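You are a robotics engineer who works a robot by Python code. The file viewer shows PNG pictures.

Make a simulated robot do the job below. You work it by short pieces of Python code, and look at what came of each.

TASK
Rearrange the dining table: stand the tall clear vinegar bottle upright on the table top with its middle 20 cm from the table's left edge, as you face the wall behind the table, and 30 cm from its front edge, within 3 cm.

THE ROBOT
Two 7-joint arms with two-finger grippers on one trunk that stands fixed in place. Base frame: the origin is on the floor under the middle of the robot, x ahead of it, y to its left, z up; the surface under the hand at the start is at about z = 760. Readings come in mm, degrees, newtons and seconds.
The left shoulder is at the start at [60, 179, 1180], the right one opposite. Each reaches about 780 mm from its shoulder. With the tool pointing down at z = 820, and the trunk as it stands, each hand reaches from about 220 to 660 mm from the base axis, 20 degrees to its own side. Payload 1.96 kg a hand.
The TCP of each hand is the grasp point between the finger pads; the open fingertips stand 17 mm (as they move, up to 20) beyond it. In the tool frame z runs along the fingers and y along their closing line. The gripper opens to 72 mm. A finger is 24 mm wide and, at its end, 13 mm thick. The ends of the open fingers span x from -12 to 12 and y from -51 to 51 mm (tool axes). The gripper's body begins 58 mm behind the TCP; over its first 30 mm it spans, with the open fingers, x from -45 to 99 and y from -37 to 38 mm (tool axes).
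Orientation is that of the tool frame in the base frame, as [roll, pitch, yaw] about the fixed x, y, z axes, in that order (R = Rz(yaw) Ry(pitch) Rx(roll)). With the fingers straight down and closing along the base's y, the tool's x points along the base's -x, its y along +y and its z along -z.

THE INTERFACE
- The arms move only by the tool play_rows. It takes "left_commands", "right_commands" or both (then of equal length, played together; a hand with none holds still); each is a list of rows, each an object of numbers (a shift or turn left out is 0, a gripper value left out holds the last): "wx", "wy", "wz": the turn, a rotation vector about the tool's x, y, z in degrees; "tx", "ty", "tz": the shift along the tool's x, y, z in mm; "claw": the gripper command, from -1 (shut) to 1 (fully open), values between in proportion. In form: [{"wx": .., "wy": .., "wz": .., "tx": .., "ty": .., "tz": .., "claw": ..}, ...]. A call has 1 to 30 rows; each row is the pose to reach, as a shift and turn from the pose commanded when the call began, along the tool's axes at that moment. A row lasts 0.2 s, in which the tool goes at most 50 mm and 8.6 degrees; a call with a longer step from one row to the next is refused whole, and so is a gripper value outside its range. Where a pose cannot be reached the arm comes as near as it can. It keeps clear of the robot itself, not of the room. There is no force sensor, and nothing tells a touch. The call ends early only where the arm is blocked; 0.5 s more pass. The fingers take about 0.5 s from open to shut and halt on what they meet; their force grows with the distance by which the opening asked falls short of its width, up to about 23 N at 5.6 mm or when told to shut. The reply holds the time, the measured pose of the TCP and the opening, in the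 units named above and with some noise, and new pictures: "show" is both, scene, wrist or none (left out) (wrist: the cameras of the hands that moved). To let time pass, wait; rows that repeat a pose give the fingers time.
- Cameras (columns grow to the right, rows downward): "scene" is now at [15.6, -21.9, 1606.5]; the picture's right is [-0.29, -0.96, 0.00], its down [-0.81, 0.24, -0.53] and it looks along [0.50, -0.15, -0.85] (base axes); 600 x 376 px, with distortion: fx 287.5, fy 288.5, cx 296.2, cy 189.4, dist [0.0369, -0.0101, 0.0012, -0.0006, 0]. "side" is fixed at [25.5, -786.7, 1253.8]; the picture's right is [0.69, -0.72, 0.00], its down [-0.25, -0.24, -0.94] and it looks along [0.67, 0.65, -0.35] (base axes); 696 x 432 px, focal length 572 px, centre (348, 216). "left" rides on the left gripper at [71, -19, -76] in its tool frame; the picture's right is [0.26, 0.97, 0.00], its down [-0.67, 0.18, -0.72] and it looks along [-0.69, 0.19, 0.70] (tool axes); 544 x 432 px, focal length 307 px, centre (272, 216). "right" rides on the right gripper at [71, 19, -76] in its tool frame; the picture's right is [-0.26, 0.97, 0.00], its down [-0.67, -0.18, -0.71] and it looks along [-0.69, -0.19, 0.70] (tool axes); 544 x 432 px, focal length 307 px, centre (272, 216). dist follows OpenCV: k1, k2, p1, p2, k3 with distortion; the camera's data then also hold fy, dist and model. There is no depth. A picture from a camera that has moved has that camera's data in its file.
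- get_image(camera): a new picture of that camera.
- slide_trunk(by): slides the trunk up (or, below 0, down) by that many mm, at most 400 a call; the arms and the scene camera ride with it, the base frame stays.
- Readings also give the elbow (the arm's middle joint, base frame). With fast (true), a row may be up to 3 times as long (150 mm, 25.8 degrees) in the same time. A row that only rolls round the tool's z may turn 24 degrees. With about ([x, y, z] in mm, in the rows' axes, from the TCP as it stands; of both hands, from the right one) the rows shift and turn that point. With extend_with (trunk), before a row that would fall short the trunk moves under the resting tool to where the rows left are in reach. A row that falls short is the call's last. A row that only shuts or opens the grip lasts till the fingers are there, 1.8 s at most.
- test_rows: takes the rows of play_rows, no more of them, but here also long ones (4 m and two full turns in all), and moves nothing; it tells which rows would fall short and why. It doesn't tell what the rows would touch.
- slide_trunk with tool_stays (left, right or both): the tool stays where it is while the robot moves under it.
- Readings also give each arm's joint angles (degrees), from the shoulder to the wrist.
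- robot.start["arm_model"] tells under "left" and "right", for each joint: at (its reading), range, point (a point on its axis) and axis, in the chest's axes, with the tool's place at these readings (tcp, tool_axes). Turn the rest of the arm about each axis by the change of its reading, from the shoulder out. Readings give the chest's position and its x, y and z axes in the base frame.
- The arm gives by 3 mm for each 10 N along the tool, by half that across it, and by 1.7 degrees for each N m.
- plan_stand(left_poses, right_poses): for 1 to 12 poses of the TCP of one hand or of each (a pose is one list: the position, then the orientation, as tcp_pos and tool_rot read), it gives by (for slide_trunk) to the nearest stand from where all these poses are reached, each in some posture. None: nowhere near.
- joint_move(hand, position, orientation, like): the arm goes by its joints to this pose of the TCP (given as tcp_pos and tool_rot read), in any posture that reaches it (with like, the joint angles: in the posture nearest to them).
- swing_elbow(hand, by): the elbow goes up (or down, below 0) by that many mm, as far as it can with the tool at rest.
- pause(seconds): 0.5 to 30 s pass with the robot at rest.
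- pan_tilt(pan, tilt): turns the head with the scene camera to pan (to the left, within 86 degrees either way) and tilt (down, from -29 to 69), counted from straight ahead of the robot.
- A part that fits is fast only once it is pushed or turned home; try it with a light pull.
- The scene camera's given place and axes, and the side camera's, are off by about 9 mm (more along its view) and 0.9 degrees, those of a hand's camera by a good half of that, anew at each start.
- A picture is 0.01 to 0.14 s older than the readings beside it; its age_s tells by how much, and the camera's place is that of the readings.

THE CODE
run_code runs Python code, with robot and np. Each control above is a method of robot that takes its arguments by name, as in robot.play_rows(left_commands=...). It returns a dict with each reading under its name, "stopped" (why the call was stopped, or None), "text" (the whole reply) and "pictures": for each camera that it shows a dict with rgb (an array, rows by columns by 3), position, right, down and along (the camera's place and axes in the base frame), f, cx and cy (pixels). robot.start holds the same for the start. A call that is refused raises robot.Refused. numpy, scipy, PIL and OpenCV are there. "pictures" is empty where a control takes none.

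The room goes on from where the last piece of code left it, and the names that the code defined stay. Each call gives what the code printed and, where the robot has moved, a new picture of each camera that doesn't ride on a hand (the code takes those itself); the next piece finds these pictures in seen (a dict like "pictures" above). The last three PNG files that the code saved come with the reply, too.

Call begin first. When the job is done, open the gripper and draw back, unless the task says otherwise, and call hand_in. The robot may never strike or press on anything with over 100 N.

Request:
begin()

```text
The code runs in /workdir/runs/start0.
time: 0.0
left_tcp_pos: [477.6, 156.4, 1061.3]
left_tool_rot: [-180.0, 0.0, -180.0]
left_gripper_width: 71.9
left_joint angles: [-3.9, 24.6, -0.9, 102.3, 0.5, 53.0, 2.7]
left_elbow: [205.0, 168.5, 1412.5]
right_tcp_pos: [463.5, -213.7, 1070.2]
right_tool_rot: [-179.9, 0.0, 180.0]
right_gripper_width: 71.8
right_joint angles: [1.1, 21.5, -4.4, 105.1, 1.9, 53.3, -6.3]
right_elbow: [189.3, -185.3, 1414.2]
trunk travel left (down, up): [-725.0, 265.0]
chest position: [2.6, -0.1, 1179.6]
chest axes: [[1.0, -0.0002, -0.002], [0.0002, 1.0, 0.0002], [0.002, -0.0002, 1.0]]
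head pan, tilt: [-16.6, 58.1]
at 0 s; pictures: scene, side
```

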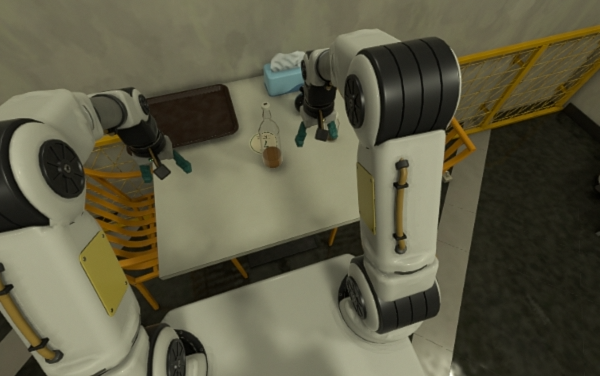

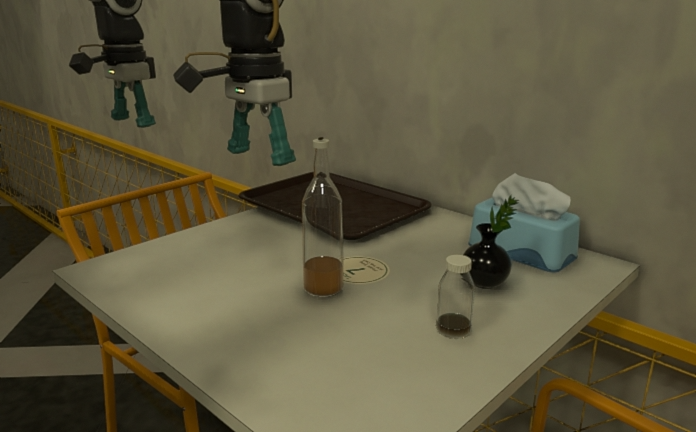

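```python
import numpy as np, cv2
from PIL import Image
print(robot.start.keys())
for k,v in robot.start['pictures'].items():
    print(k,{a:b for a,b in v.items() if a!='rgb'})
print(robot.start['arm_model'])
def save(p,name,s=2,crop=None):
    im=Image.fromarray(np.asarray(p['rgb']).astype(np.uint8))
    if crop: im=im.crop(crop)
    im=im.resize((int(im.width*s),int(im.height*s)),Image.BICUBIC); im.save(name)
L=robot.get_image(camera='left'); R=robot.get_image(camera='right')
print(L.keys())
pl=L['pictures']['left']; pr=R['pictures']['right']
save(robot.start['pictures']['scene'],'scene.png',2.5)
save(pl,'l.png');save(pr,'r.png')
```

```text
dict_keys(['stopped', 'text', 'time', 'left_tcp_pos', 'left_tool_rot', 'left_gripper_width', 'left_joint angles', 'left_elbow', 'right_tcp_pos', 'right_tool_rot', 'right_gripper_width', 'right_joint angles', 'right_elbow', 'trunk travel left (down, up)', 'chest position', 'chest axes', 'head pan, tilt', 'pictures', 'arm_model'])
scene {'position': array([  15.6,  -21.9, 1606.5]), 'right': array([-2.867e-01, -9.580e-01,  4.000e-04]), 'down': array([-0.8144,  0.2435, -0.5267]), 'along': array([ 0.5045, -0.1513, -0.8501]), 'f': 287.5, 'cx': 296.2, 'cy': 189.4, 'fy': 288.5, 'dist': array([ 0.0369, -0.0101,  0.0012, -0.0006,  0.    ]), 'model': 'radial', 'age_s': 0.047}
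right {'position': array([ 391.9, -193.3, 1146.5]), 'right': array([ 0.263 ,  0.9648, -0.0025]), 'down': array([ 0.6742, -0.182 ,  0.7158]), 'along': array([ 0.6902, -0.1898, -0.6983]), 'f': 307.0, 'cx': 272.0, 'cy': 216.0, 'age_s': 0.021}
left {'position': array([ 404.8,  136.1, 1136.8]), 'right': array([-0.2623,  0.965 , -0.0011]), 'down': array([0.6743, 0.184 , 0.7152]), 'along': array([ 0.6904,  0.1868, -0.6989]), 'f': 307.0, 'cx': 272.0, 'cy': 216.0, 'age_s': 0.036}
side {'position': array([  25.5, -786.7, 1253.8]), 'right': array([ 0.6933, -0.7207,  0.    ]), 'down': array([-0.2544, -0.2447, -0.9356]), 'along': array([ 0.6743,  0.6486, -0.353 ]), 'f': 571.8, 'cx': 348.0, 'cy': 216.0, 'age_s': 0.074}
{'left': {'at': [-3.87, 24.63, -0.94, 102.33, 0.48, 52.98, 2.71], 'range': [[-129.0, 129.0], [-18.0, 155.0], [-147.0, 147.0], [2.0, 147.0], [-164.0, 164.0], [-115.0, 55.0], [-172.0, 172.0]], 'point': [[57.8, 178.7, -99.5], [57.6, 178.7, 0.5], [91.2, 176.5, 74.2], [200.8, 169.6, 231.7], [301.6, 164.5, 199.3], [471.8, 156.5, 71.7], [472.0, 156.4, 1.7]], 'axis': [[-0.002, 0.0002, 1.0], [0.0675, 0.9977, 0.0], [-0.414, 0.028, -0.9098], [0.0525, 0.9986, 0.0068], [-0.7994, 0.038, 0.5996], [0.0475, 0.9989, 0.0], [-0.003, 0.0001, 1.0]], 'slides': [False, False, False, False, False, False, False], 'tcp': [472.3, 156.4, -116.3], 'tool_axes': [[-1.0, 0.0002, -0.003], [0.0002, 1.0, -0.0001], [0.003, -0.0001, -1.0]]}, 'right': {'at': [1.06, 21.51, -4.4, 105.15, 1.89, 53.34, -6.27], 'range': [[-129.0, 129.0], [-18.0, 155.0], [-147.0, 147.0], [2.0, 147.0], [-164.0, 164.0], [-115.0, 55.0], [-172.0, 172.0]], 'point': [[57.8, -178.4, -99.5], [57.6, -178.4, 0.5], [87.2, -178.9, 75.9], [188.1, -183.4, 239.3], [288.7, -193.4, 207.5], [458.9, -212.3, 81.0], [459.1, -212.4, 11.0]], 'axis': [[0.002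, -0.0002, -1.0], [0.0184, 0.9998, -0.0001], [0.3648, -0.0066, 0.9311], [0.0898, 0.9956, -0.0281], [0.7992, -0.0888, -0.5944], [0.1093, 0.994, -0.0016], [0.0031, -0.002, -1.0]], 'slides': [False, False, False, False, False, False, False], 'tcp': [459.5, -212.7, -107.0], 'tool_axes': [[-1.0, 0.0, -0.0031], [0.0, 1.0, -0.002], [0.0031, -0.002, -1.0]]}}
dict_keys(['stopped', 'text', 'taken', 'pictures'])
at 0 s; pictures: scene.png, l.png, r.png
```

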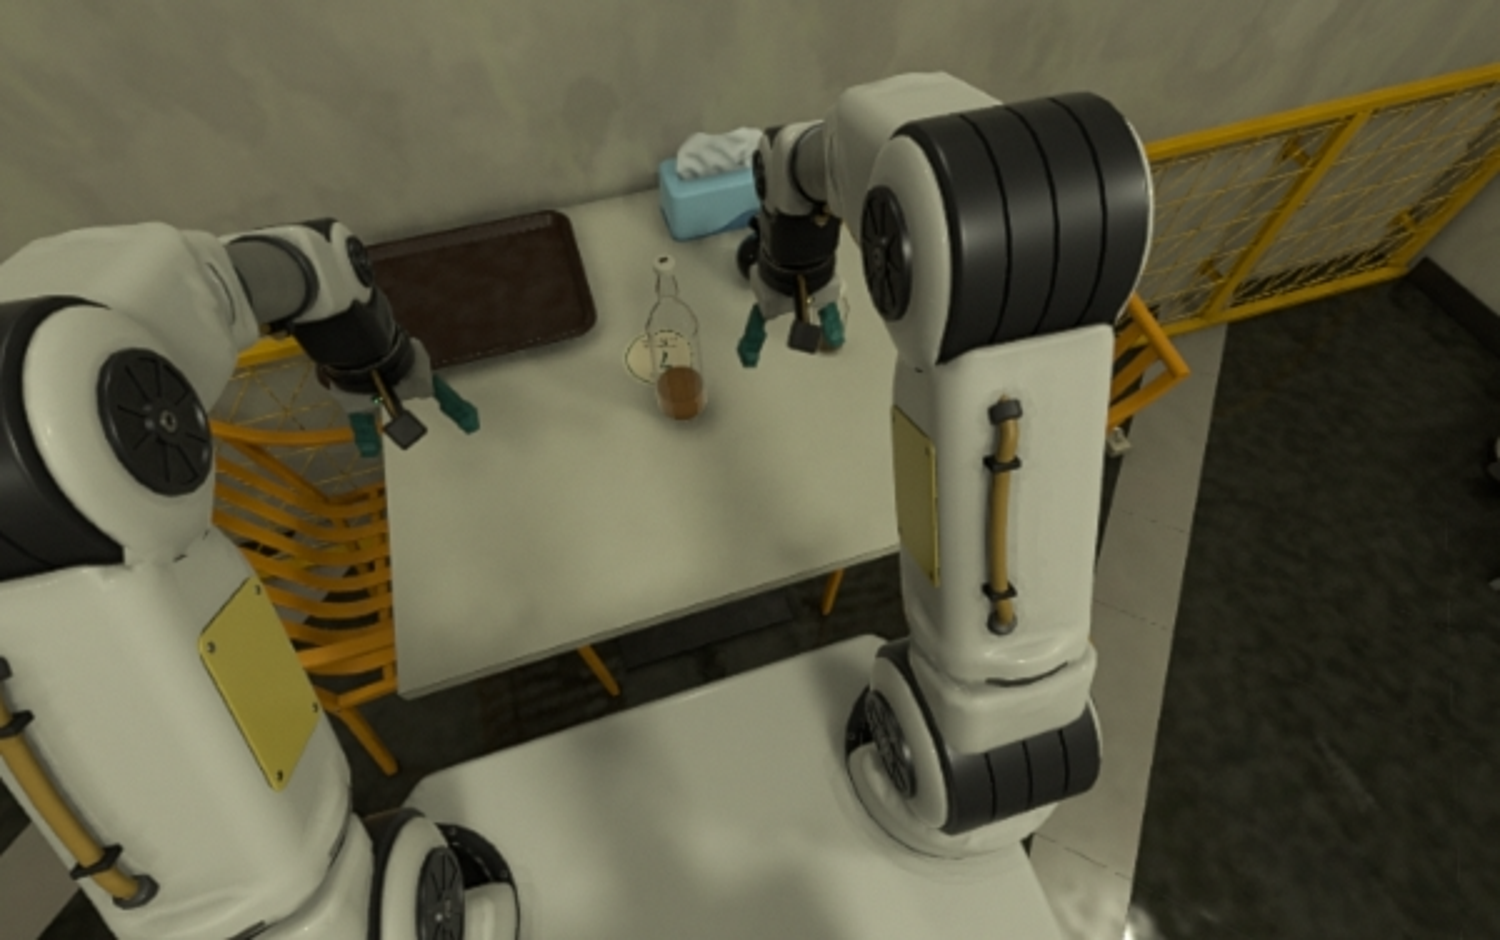

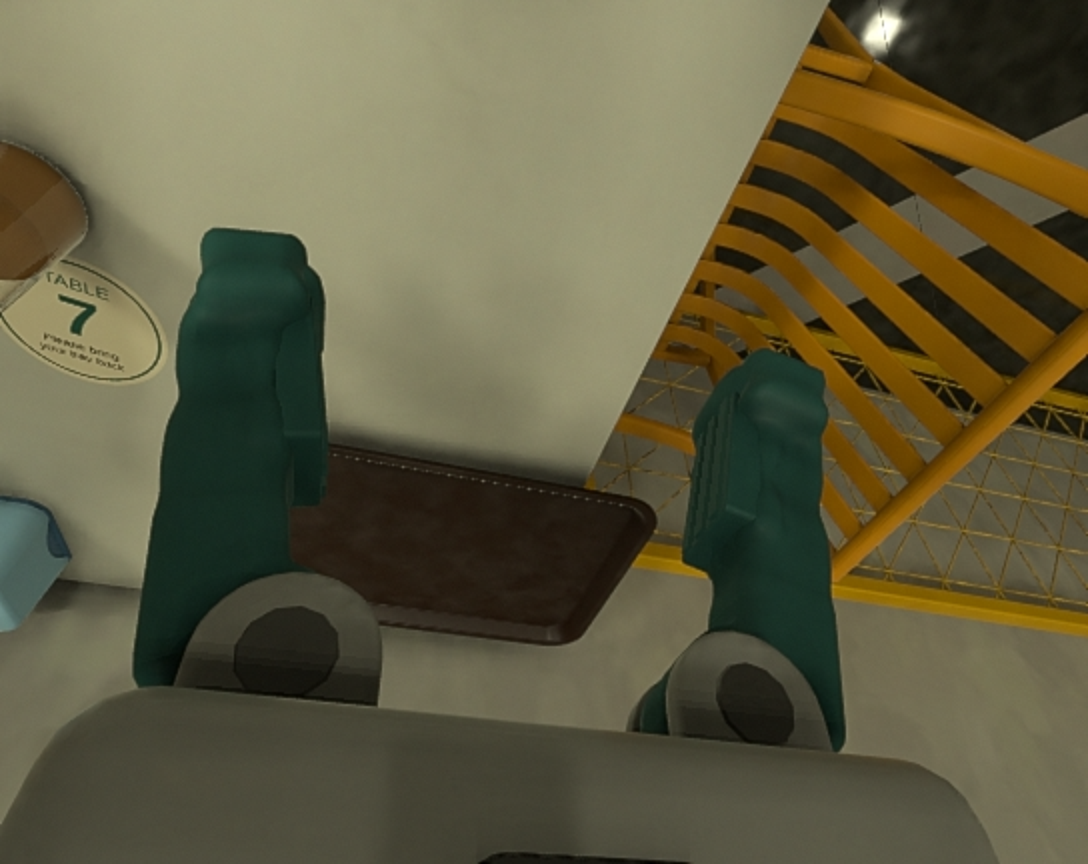

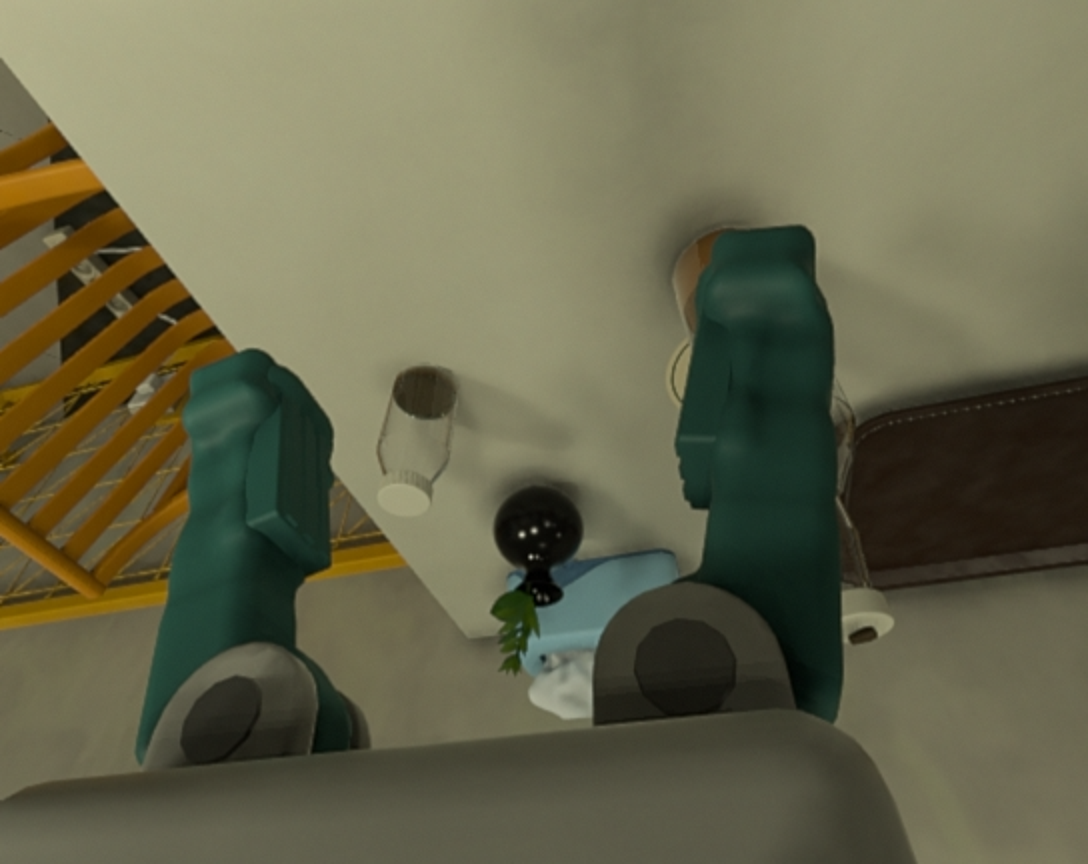

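```python
from scipy.spatial.transform import Rotation as Rot
np.set_printoptions(precision=1,suppress=True)
def ray(p,u,v):
    if 'dist' in p:
        K=np.array([[p['f'],0,p['cx']],[0,p.get('fy',p['f']),p['cy']],[0,0,1]])
        x,y=cv2.undistortPoints(np.array([[[u,v]]],float),K,np.array(p['dist']))[0,0]
    else: x,y=(u-p['cx'])/p['f'],(v-p['cy'])/p['f']
    d=p['along']+x*p['right']+y*p['down']
    return np.array(p['position']),d/np.linalg.norm(d)
def onz(p,u,v,z=760):
    o,d=ray(p,u,v); return o+d*(z-o[2])/d[2]
def proj(p,P):
    q=np.array(P,float)-p['position']; x,y,z=q@p['right'],q@p['down'],q@p['along']
    x/=z;y/=z
    if 'dist' in p:
        k1,k2,p1,p2,k3=p['dist'];r2=x*x+y*y;c=1+k1*r2+k2*r2*r2
        x,y=x*c+2*p1*x*y+p2*(r2+2*x*x),y*c+p1*(r2+2*y*y)+2*p2*x*y
    return np.array([p['f']*x+p['cx'],p.get('fy',p['f'])*y+p['cy']])
def tri(rs):
    A=np.zeros((3,3));b=np.zeros(3)
    for o,d in rs:
        M=np.eye(3)-np.outer(d,d);A+=M;b+=M@o
    P=np.linalg.solve(A,b)
    return P,[round(float(np.linalg.norm(np.cross(P-o,d))),1) for o,d in rs]
S0=robot.start['pictures']['scene'];D0=robot.start['pictures']['side']
print('FL scene',onz(S0,399/2.5,694/2.5),'side',onz(D0,54,270))
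print(tri([ray(S0,399/2.5,694/2.5),ray(D0,54,270)]))
print('front edge',onz(S0,898/2.5,544/2.5), onz(D0,220,404))
print('left edge',onz(S0,385/2.5,470/2.5), onz(pl,829/2,0),onz(pl,586/2,486/2),onz(D0,245,211))
print('BR',onz(D0,640,265),onz(pr,467/2,637/2),'right edge',onz(pr,0,59/2),onz(D0,458,431))
print('bottle top',tri([ray(S0,664/2.5,262/2.5),ray(D0,321,141),ray(pr,864/2,626/2)]))
print('bottle base',onz(S0,682/2.5,398/2.5),onz(D0,323,287))
save(D0,'side.png',2.5)
save(D0,'side2.png',6,(270,120,400,310))
```

```text
FL scene [345.5 290.  760. ] side [354.2 327.7 760. ]
(array([339.5, 282.8, 779.5]), [1.5, 1.5])
front edge [ 356.  -338.5  760. ] [ 351.  -241.4  760. ]
left edge [663.9 294.7 760. ] [434.3 294.4 760. ] [838.3 295.4 760. ] [815.5 331.1 760. ]
BR [1172.9 -490.8  760. ] [1134.9 -506.2  760. ] right edge [ 408.2 -512.5  760. ] [ 524.4 -493.9  760. ]
bottle top (array([ 650.4, -125.2, 1034.8]), [3.9, 5.7, 7.4])
bottle base [ 668.3 -127.2  760. ] [ 670.  -102.9  760. ]
at 0 s; pictures: side.png, side2.png
```

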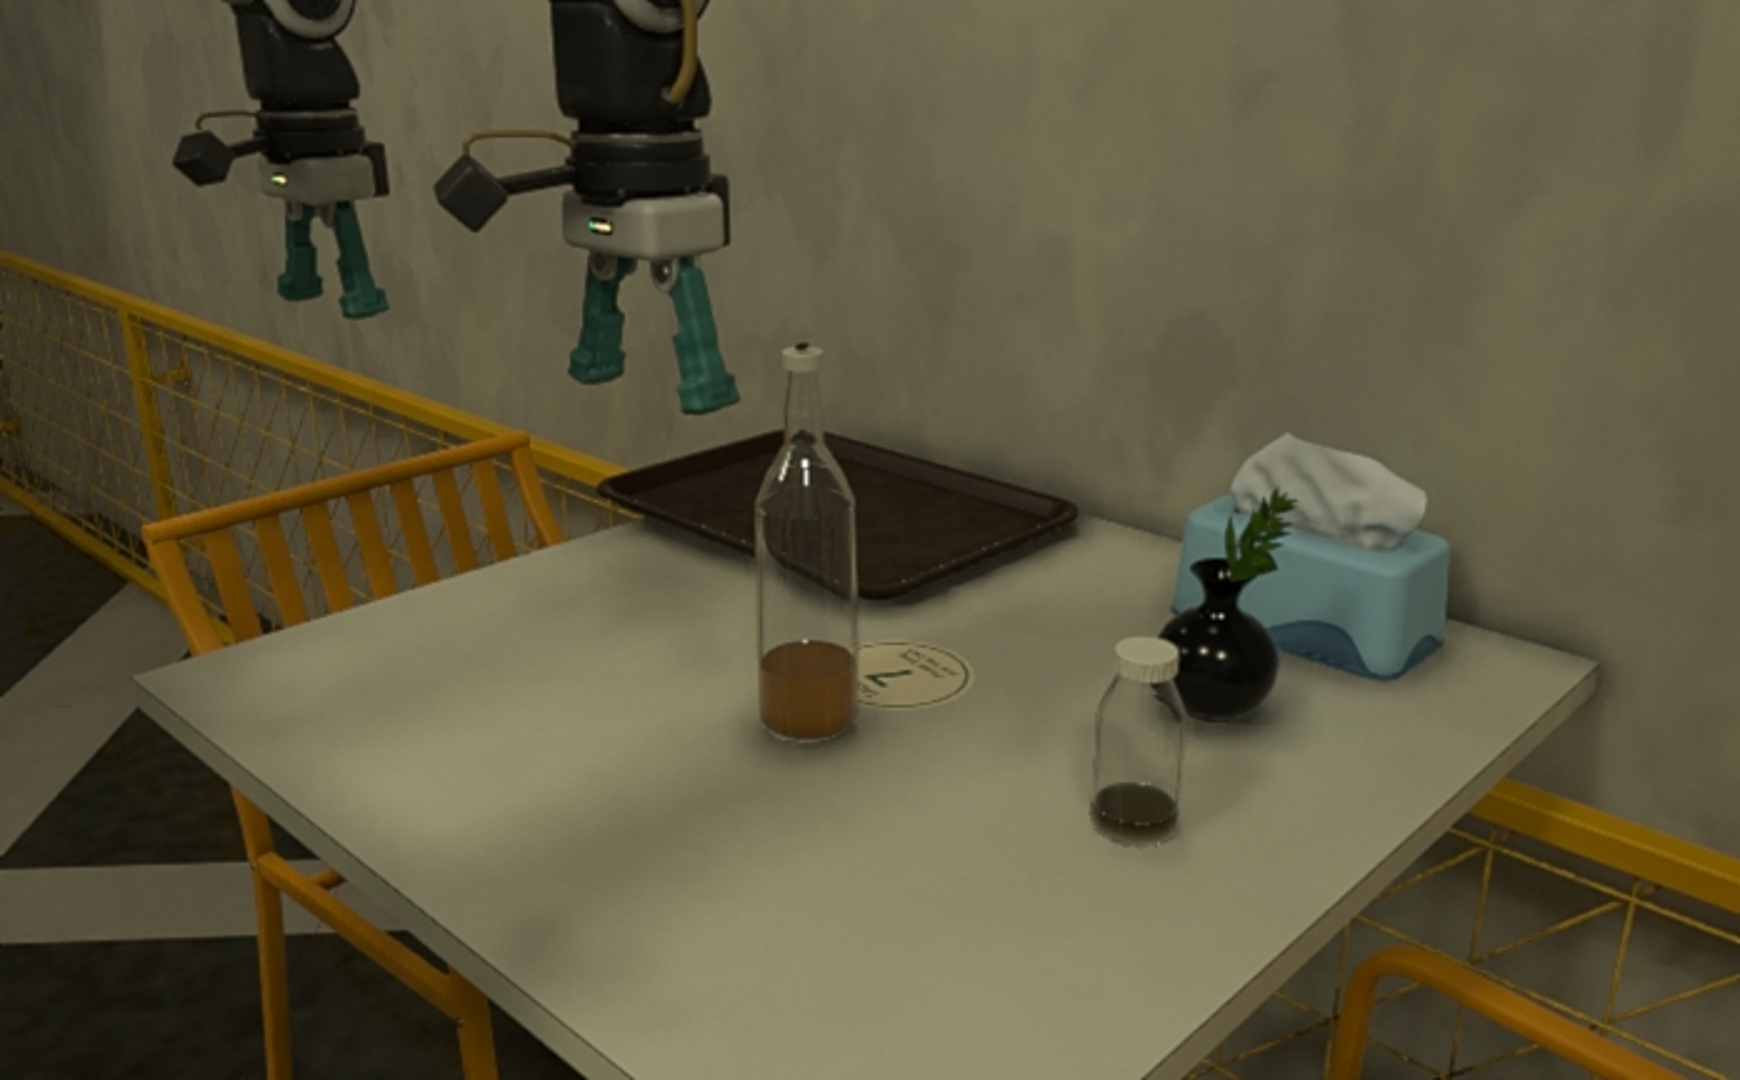

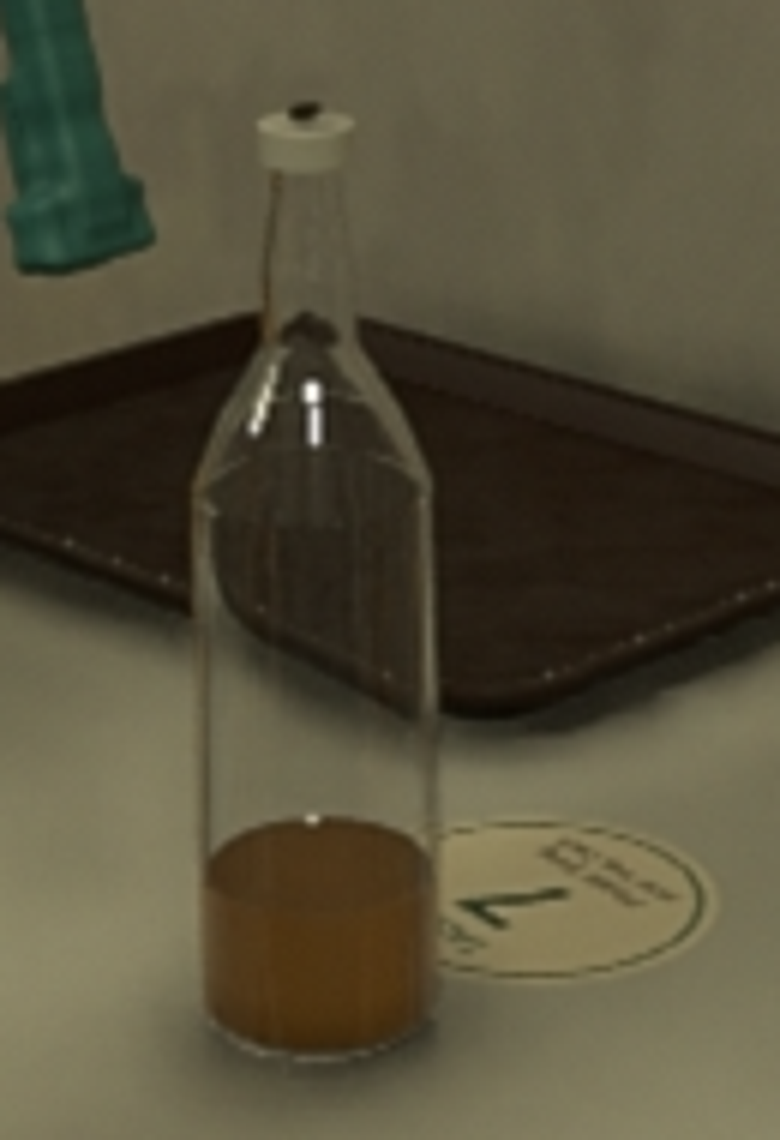

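```python
state={'r':robot.start}
def pose(h):
    r=state['r']; return np.array(r[h+'_tcp_pos'],float),Rot.from_euler('xyz',r[h+'_tool_rot'],degrees=True)
def mkrows(h,P,Rt,step=30,astep=6,claw=None,ease=False):
    p0,R0=pose(h)
    if Rt is None: Rt=R0
    if P is None: P=p0
    t=R0.inv().apply(np.array(P,float)-p0); w=np.degrees((R0.inv()*Rt).as_rotvec())
    n=max(1,int(np.ceil(max(np.linalg.norm(t)/step,np.linalg.norm(w)/astep)*(1.57 if ease else 1))))
    n=min(n,30)
    rows=[]
    for i in range(1,n+1):
        s=i/n
        if ease: s=(1-np.cos(np.pi*s))/2
        d=dict(tx=t[0]*s,ty=t[1]*s,tz=t[2]*s,wx=w[0]*s,wy=w[1]*s,wz=w[2]*s)
        if claw is not None: d['claw']=claw
        rows.append({k:float(v) for k,v in d.items()})
    return rows
def rep(h):
    r=state['r']; print(h,r['time'],r[h+'_tcp_pos'],r[h+'_tool_rot'],r[h+'_gripper_width'],r[h+'_joint angles'],'elb',r[h+'_elbow'],'stopped',r['stopped'])
def move(h,P=None,Rt=None,**k):
    rows=mkrows(h,P,Rt,**k)
    state['r']=robot.play_rows(**{h+'_commands':rows}); rep(h)
def test(h,P=None,Rt=None,**k):
    print(robot.test_rows(**{h+'_commands':mkrows(h,P,Rt,**k)})['text'])
def img(c): return robot.get_image(camera=c)['pictures'][c]
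def E(r,p,y): return Rot.from_euler('xyz',[r,p,y],degrees=True)
test('left',[450,156,1061],E(180,0,270))
```

```text
every row is in reach
at 0 s; pictures: scene, side
```

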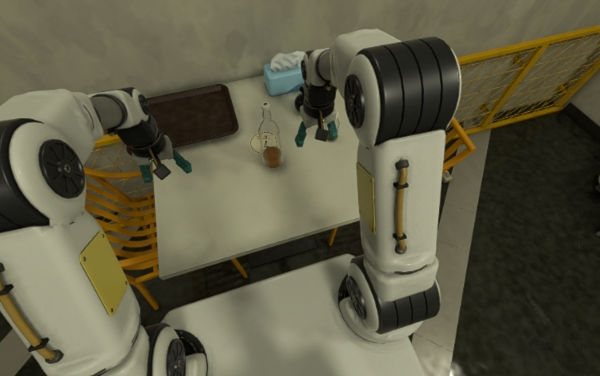

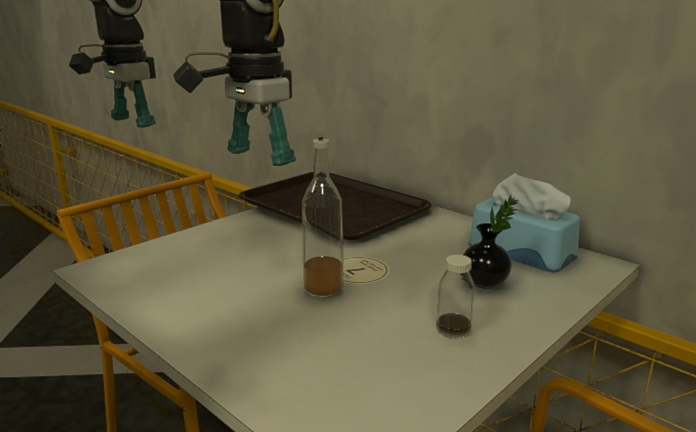

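```python
move('left',[430,180,1061],E(180,0,270))
A1=img('left');save(A1,'a1.png')
move('left',[400,230,930],E(180,0,270))
A2=img('left');save(A2,'a2.png')
```

```text
left 4.2 [429.0, 179.9, 1061.1] [179.9, 0.1, -90.1] 71.9 [-15.4, 16.7, -17.4, 115.0, 6.5, 49.2, 84.4] elb [165.8, 158.8, 1430.6] stopped None
left 5.7 [399.1, 229.2, 928.8] [179.8, 0.1, -90.1] 71.9 [-3.1, 33.8, -12.5, 121.6, 15.9, 26.1, 68.1] elb [238.8, 178.1, 1384.8] stopped None
at 6 s; pictures: scene, side, a1.png, a2.png
```

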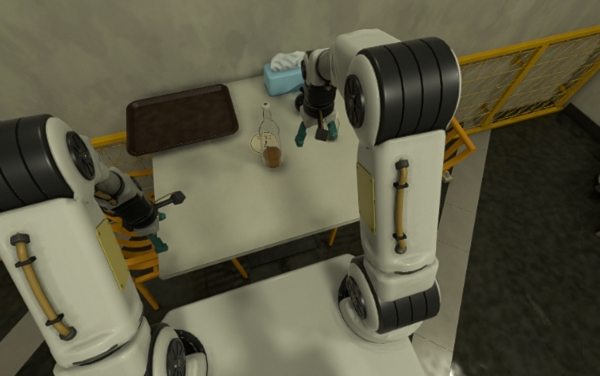

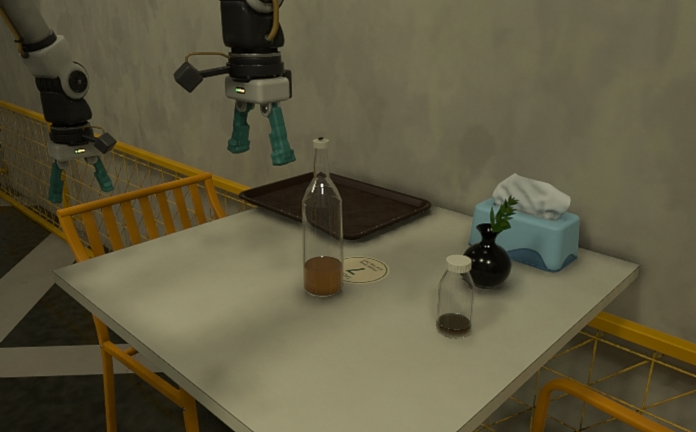

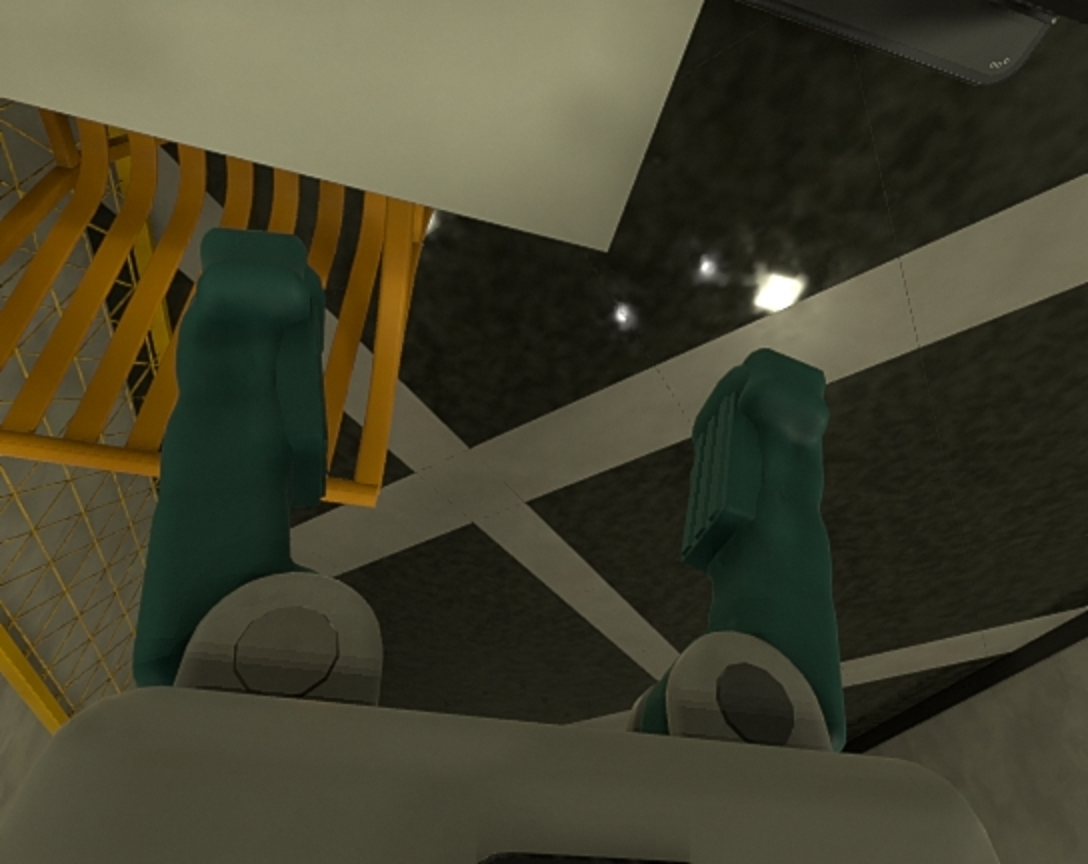

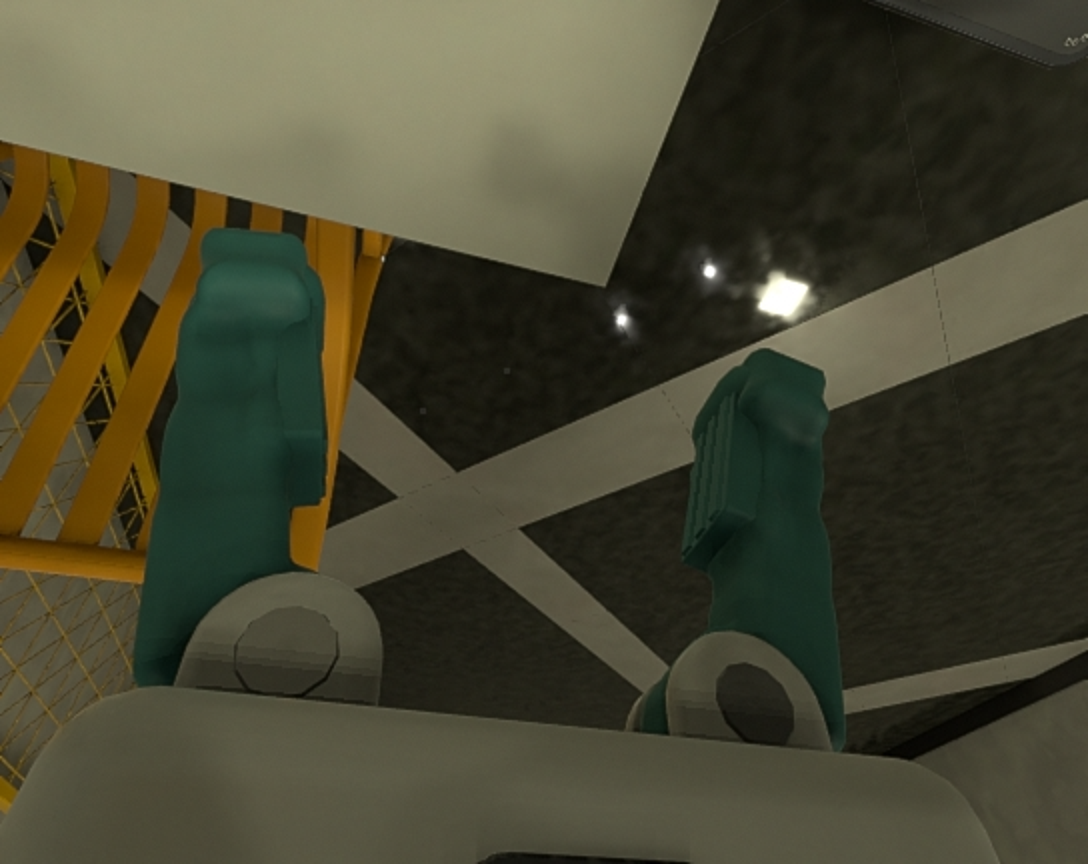

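```python
print(onz(A1,608/2,251/2),onz(A2,606/2,286/2))
print('left edge',onz(A1,0,97/2),onz(A2,0,140/2),'front',onz(A1,702/2,0),onz(A2,718/2,0))
move('left',[400,140,900],E(180,0,270))
A3=img('left');save(A3,'a3.png')
move('left',[430,250,1000],E(180,0,330))
A4=img('left');save(A4,'a4.png')
```

```text
[349.  300.5 760. ] [349.6 298.7 760. ]
left edge [710.3 298.8 760. ] [593.3 297.5 760. ] front [349.4 154.8 760. ] [349.5 186.4 760. ]
left 7.1 [401.3, 140.2, 902.5] [-179.8, 0.0, -90.1] 71.9 [-17.1, 38.9, -11.1, 120.5, 18.9, 21.8, 80.7] elb [249.2, 126.3, 1367.6] stopped None
left 9.8 [427.0, 251.2, 999.5] [179.5, -0.1, -29.7] 71.9 [-18.6, 29.9, -34.1, 115.1, 25.1, 42.4, 119.4] elb [218.1, 147.9, 1403.2] stopped None
at 10 s; pictures: scene, side, a3.png, a4.png
```

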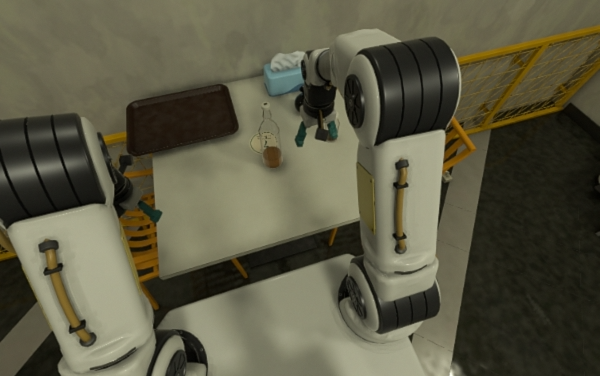

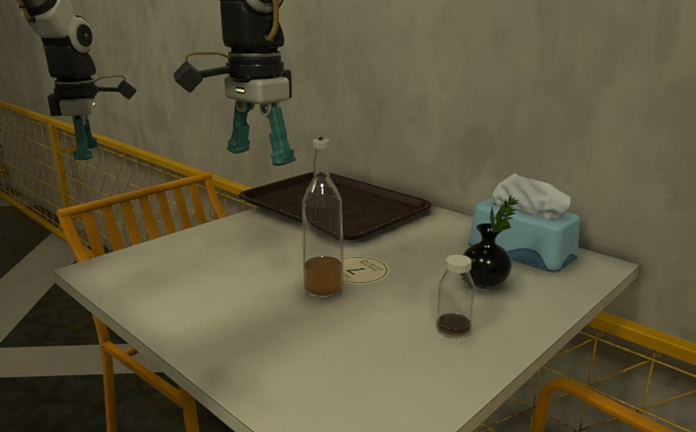

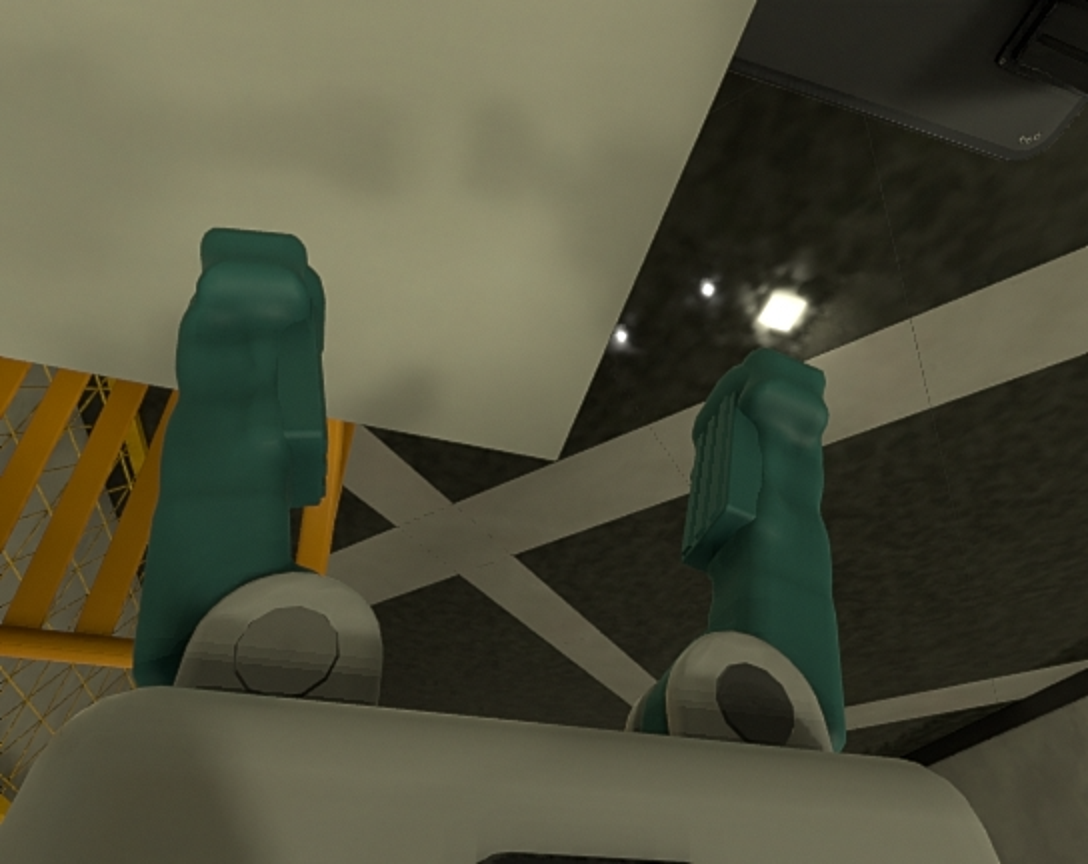

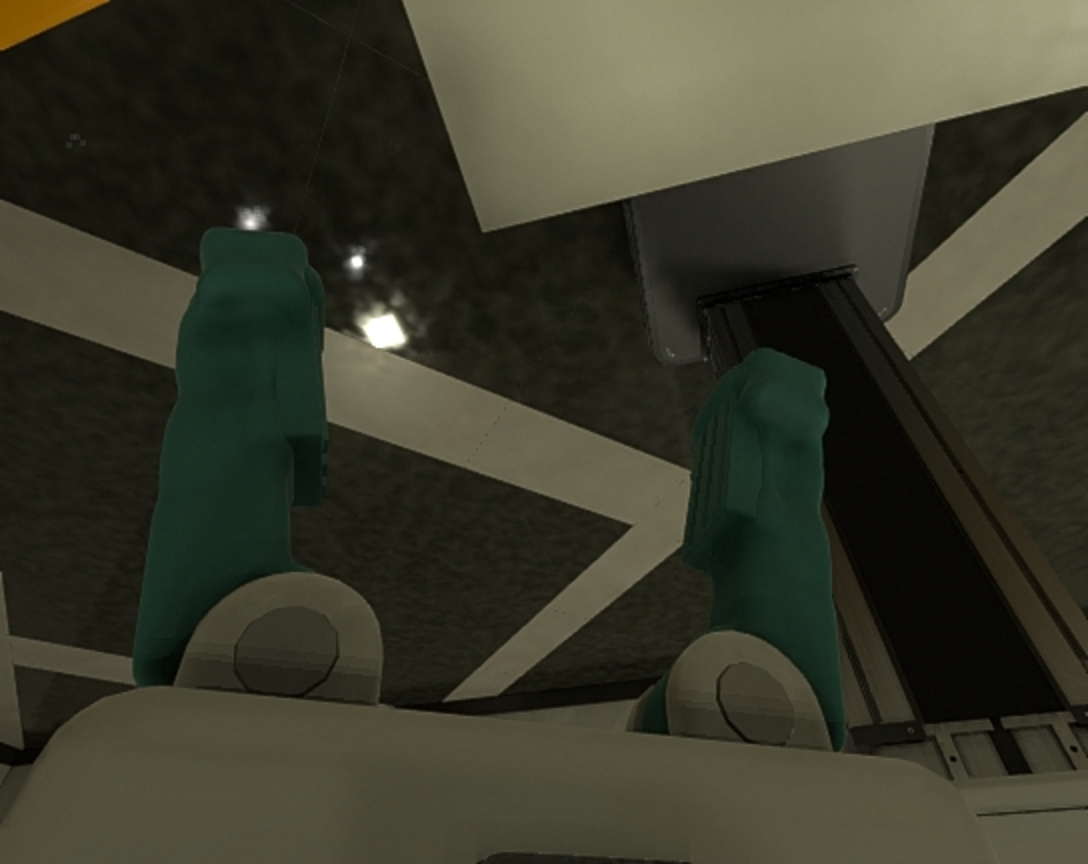

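```python
C,res=tri([ray(A1,608/2-.25,251/2-.25),ray(A2,606/2-.25,286/2-.25),ray(A3,557/2-.25,460/2-.25),ray(A4,483/2-.25,232/2-.25)]);print(C,res)
zt=C[2]
print('left',onz(A1,0,97/2,zt),onz(A3,0,356/2,zt),onz(A4,403/2,0,zt),'front',onz(A3,756/2,0,zt),onz(A4,1087/2,87/2,zt))
move('right',[440,-300,1070],E(180,0,225))
B1=img('right');save(B1,'b1.png')
move('left',[450,60,1070],E(180,0,200),astep=7)
move('left',[470,20,1070],E(180,0,135),astep=7)
B2=img('left');save(B2,'b2.png')
```

```text
[347.6 302.8 756.8] [1.2, 2.3, 1.2, 4.3]
left [712.6 300.5 756.8] [612.9 302.2 756.8] [453.9 304.3 756.8] front [347.5  90.7 756.8] [340.6   4.7 756.8]
right 12.5 [439.8, -299.4, 1071.8] [179.8, 0.1, -134.8] 71.8 [17.8, 20.3, 0.0, 106.7, 0.2, 53.1, -63.1] elb [178.6, -215.9, 1422.6] stopped None
left 16.8 [451.3, 58.8, 1068.2] [179.6, 0.2, -159.9] 71.9 [-22.9, 22.6, -6.5, 104.1, 2.6, 53.4, 35.3] elb [186.0, 131.7, 1416.0] stopped None
left 19.0 [464.8, 30.0, 1070.1] [179.7, 0.8, 150.8] 71.9 [-22.5, 25.9, -2.7, 98.3, 1.3, 54.9, -9.8] elb [195.2, 125.6, 1406.6] stopped None
at 19 s; pictures: scene, side, b1.png, b2.png
```

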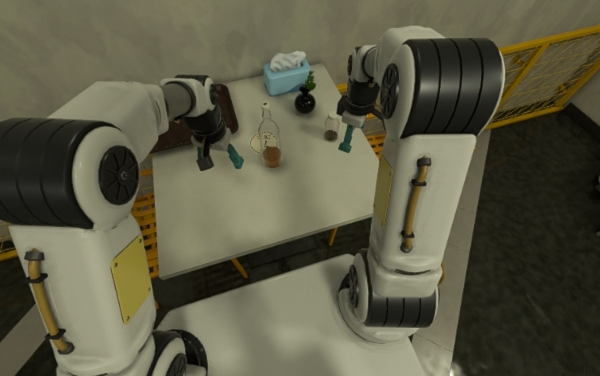

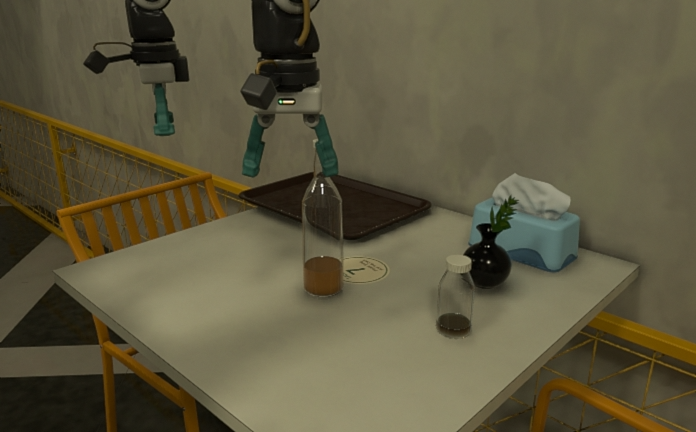

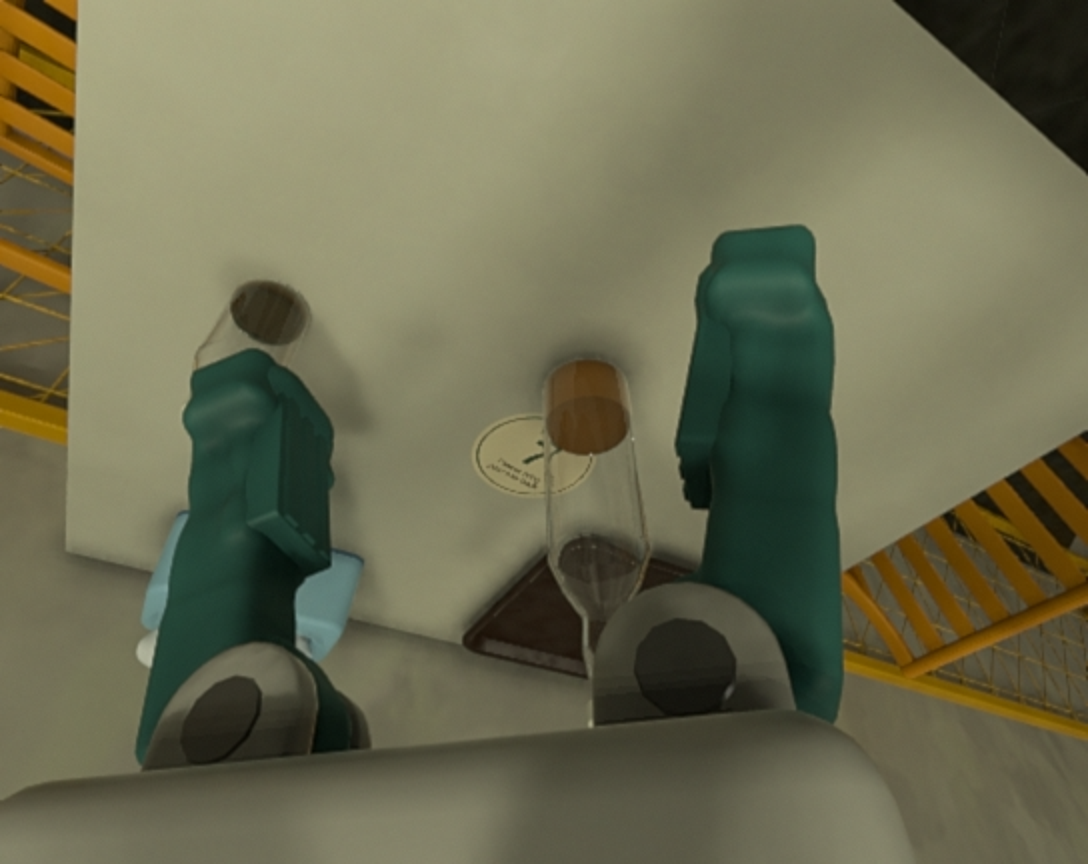

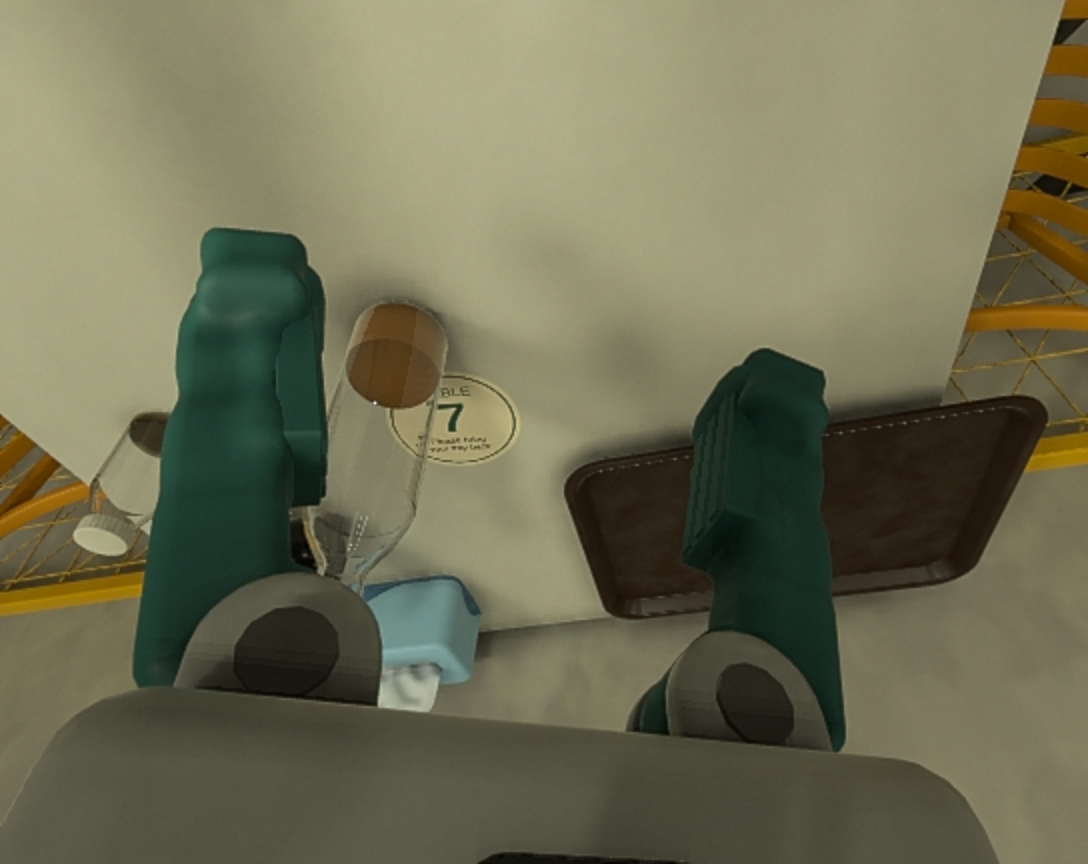

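```python
print('liquid top',tri([ray(B1,587/2-.25,425/2-.25),ray(B2,393/2-.25,374/2-.25)]))
print(tri([ray(B1,587/2-.25,425/2-.25),ray(B2,393/2-.25,374/2-.25),ray(D0,270+318/6-.5,120+868/6-.5)]))
print('sticker',tri([ray(B1,532/2-.25,454/2-.25),ray(B2,453/2-.25,418/2-.25)]))
print('front R',onz(B1,893/2,0,758),onz(B1,1087/2,175/2,758),'left',onz(B1,1087/2,432/2,758),onz(B1,845/2,570/2,758),onz(B2,1064/2,0,758),onz(B2,942/2,402/2,758))
def H(yaw,down=0): # level tool, camera below
    return Rot.from_euler('z',yaw,degrees=True)*Rot.from_euler('y',90+down,degrees=True)
print(H(0).as_matrix())
d=np.array([np.cos(np.radians(-25)),np.sin(np.radians(-25)),0])
test('left',np.array([655,-122,1010])-d*140,H(-25))
```

```text
liquid top (array([ 657.2, -133.7,  802.9]), [0.1, 0.1])
(array([ 648.6, -131.1,  816.2]), [9.0, 3.8, 7.5])
sticker (array([ 757.2, -128.7,  753.3]), [0.4, 0.4])
front R [ 346.3 -139.2  758. ] [345.9  47.  758. ] left [474.7 293.1 758. ] [746.  289.7 758. ] [535.7 294.9 758. ] [838.7 295.8 758. ]
[[ 0.  0.  1.]
 [ 0.  1.  0.]
 [-1.  0.  0.]]
every row is in reach
at 19 s; pictures: scene, side
```

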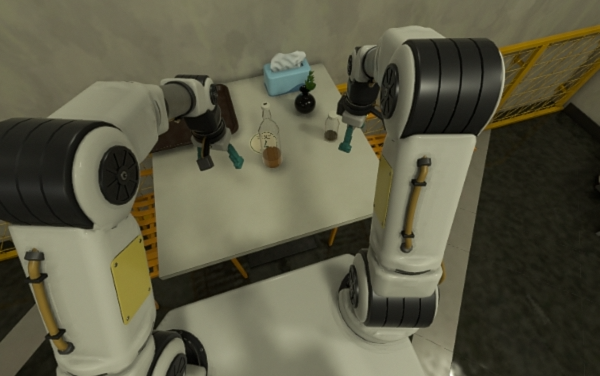

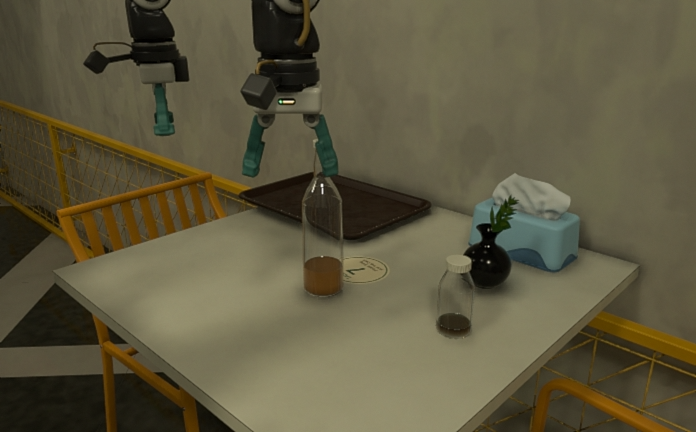

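```python
Bt=np.array([653,-130,0.])
move('left',Bt+[0,0,1020]-d*150,H(-25,45),astep=5)
N1=img('left');save(N1,'n1.png')
```

```text
left 21.4 [518.2, -67.7, 1021.1] [-180.0, 44.9, 155.2] 71.9 [-34.6, 32.6, -6.0, 111.8, 6.1, -9.1, -0.4] elb [204.7, 81.1, 1388.0] stopped None
at 21 s; pictures: scene, side, n1.png
```

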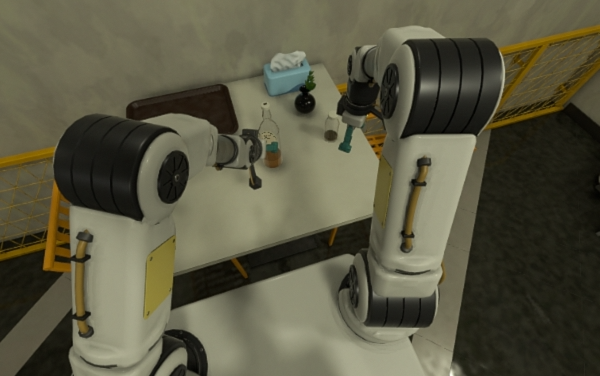

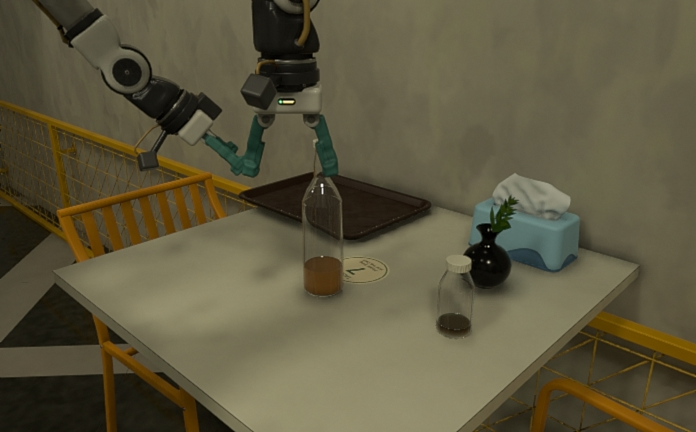

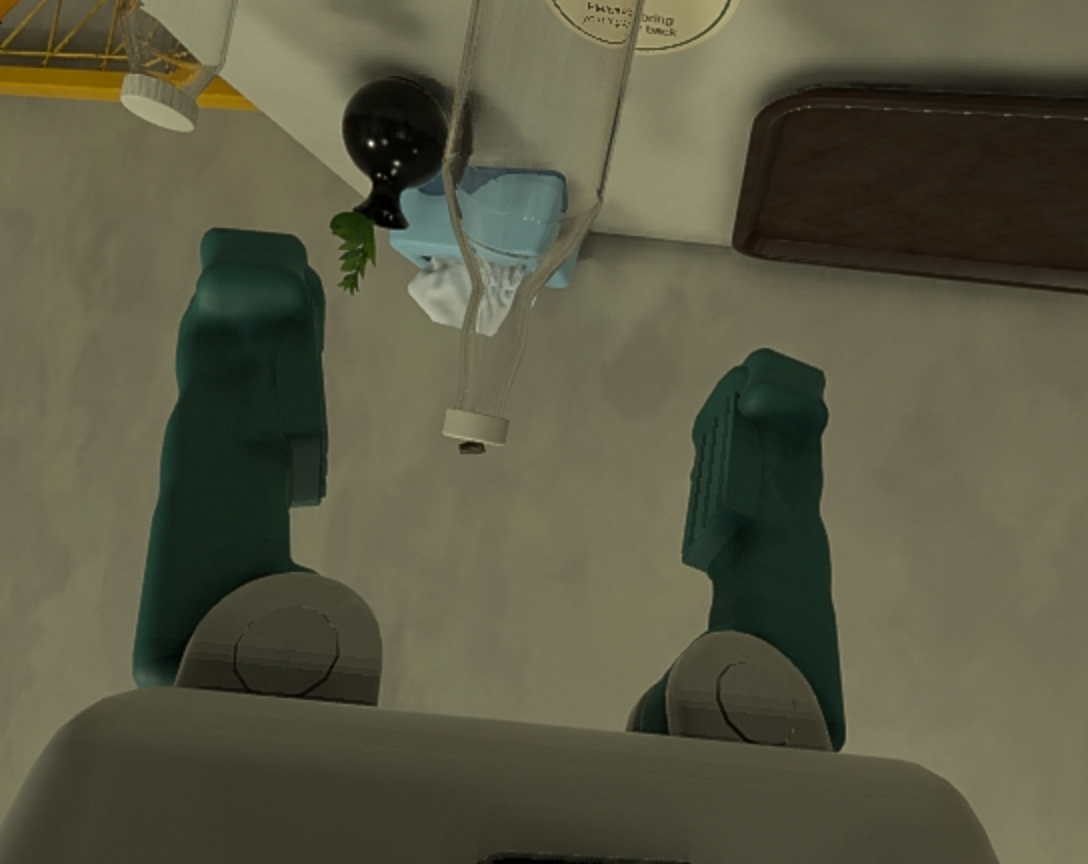

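```python
def dv(y): return np.array([np.cos(np.radians(y)),np.sin(np.radians(y)),0])
move('left',Bt+[0,0,1020]-dv(-65)*150,H(-65,45),astep=5)
N2=img('left');save(N2,'n2.png')
move('right',[470,-290,1040],H(40,50),astep=5)
N3=img('right');save(N3,'n3.png')
```

```text
left 23.6 [590.4, 6.3, 1020.9] [-179.5, 45.3, 115.3] 71.9 [36.4, 72.7, 68.2, 86.0, -38.9, 31.3, -43.2] elb [288.8, 310.5, 1249.3] stopped None
right 26.0 [468.0, -290.9, 1039.4] [-179.4, 40.1, -139.6] 71.8 [48.6, 26.4, 19.4, 116.8, 54.2, 37.1, -116.5] elb [166.0, -282.1, 1404.3] stopped None
at 26 s; pictures: scene, side, n2.png, n3.png
```

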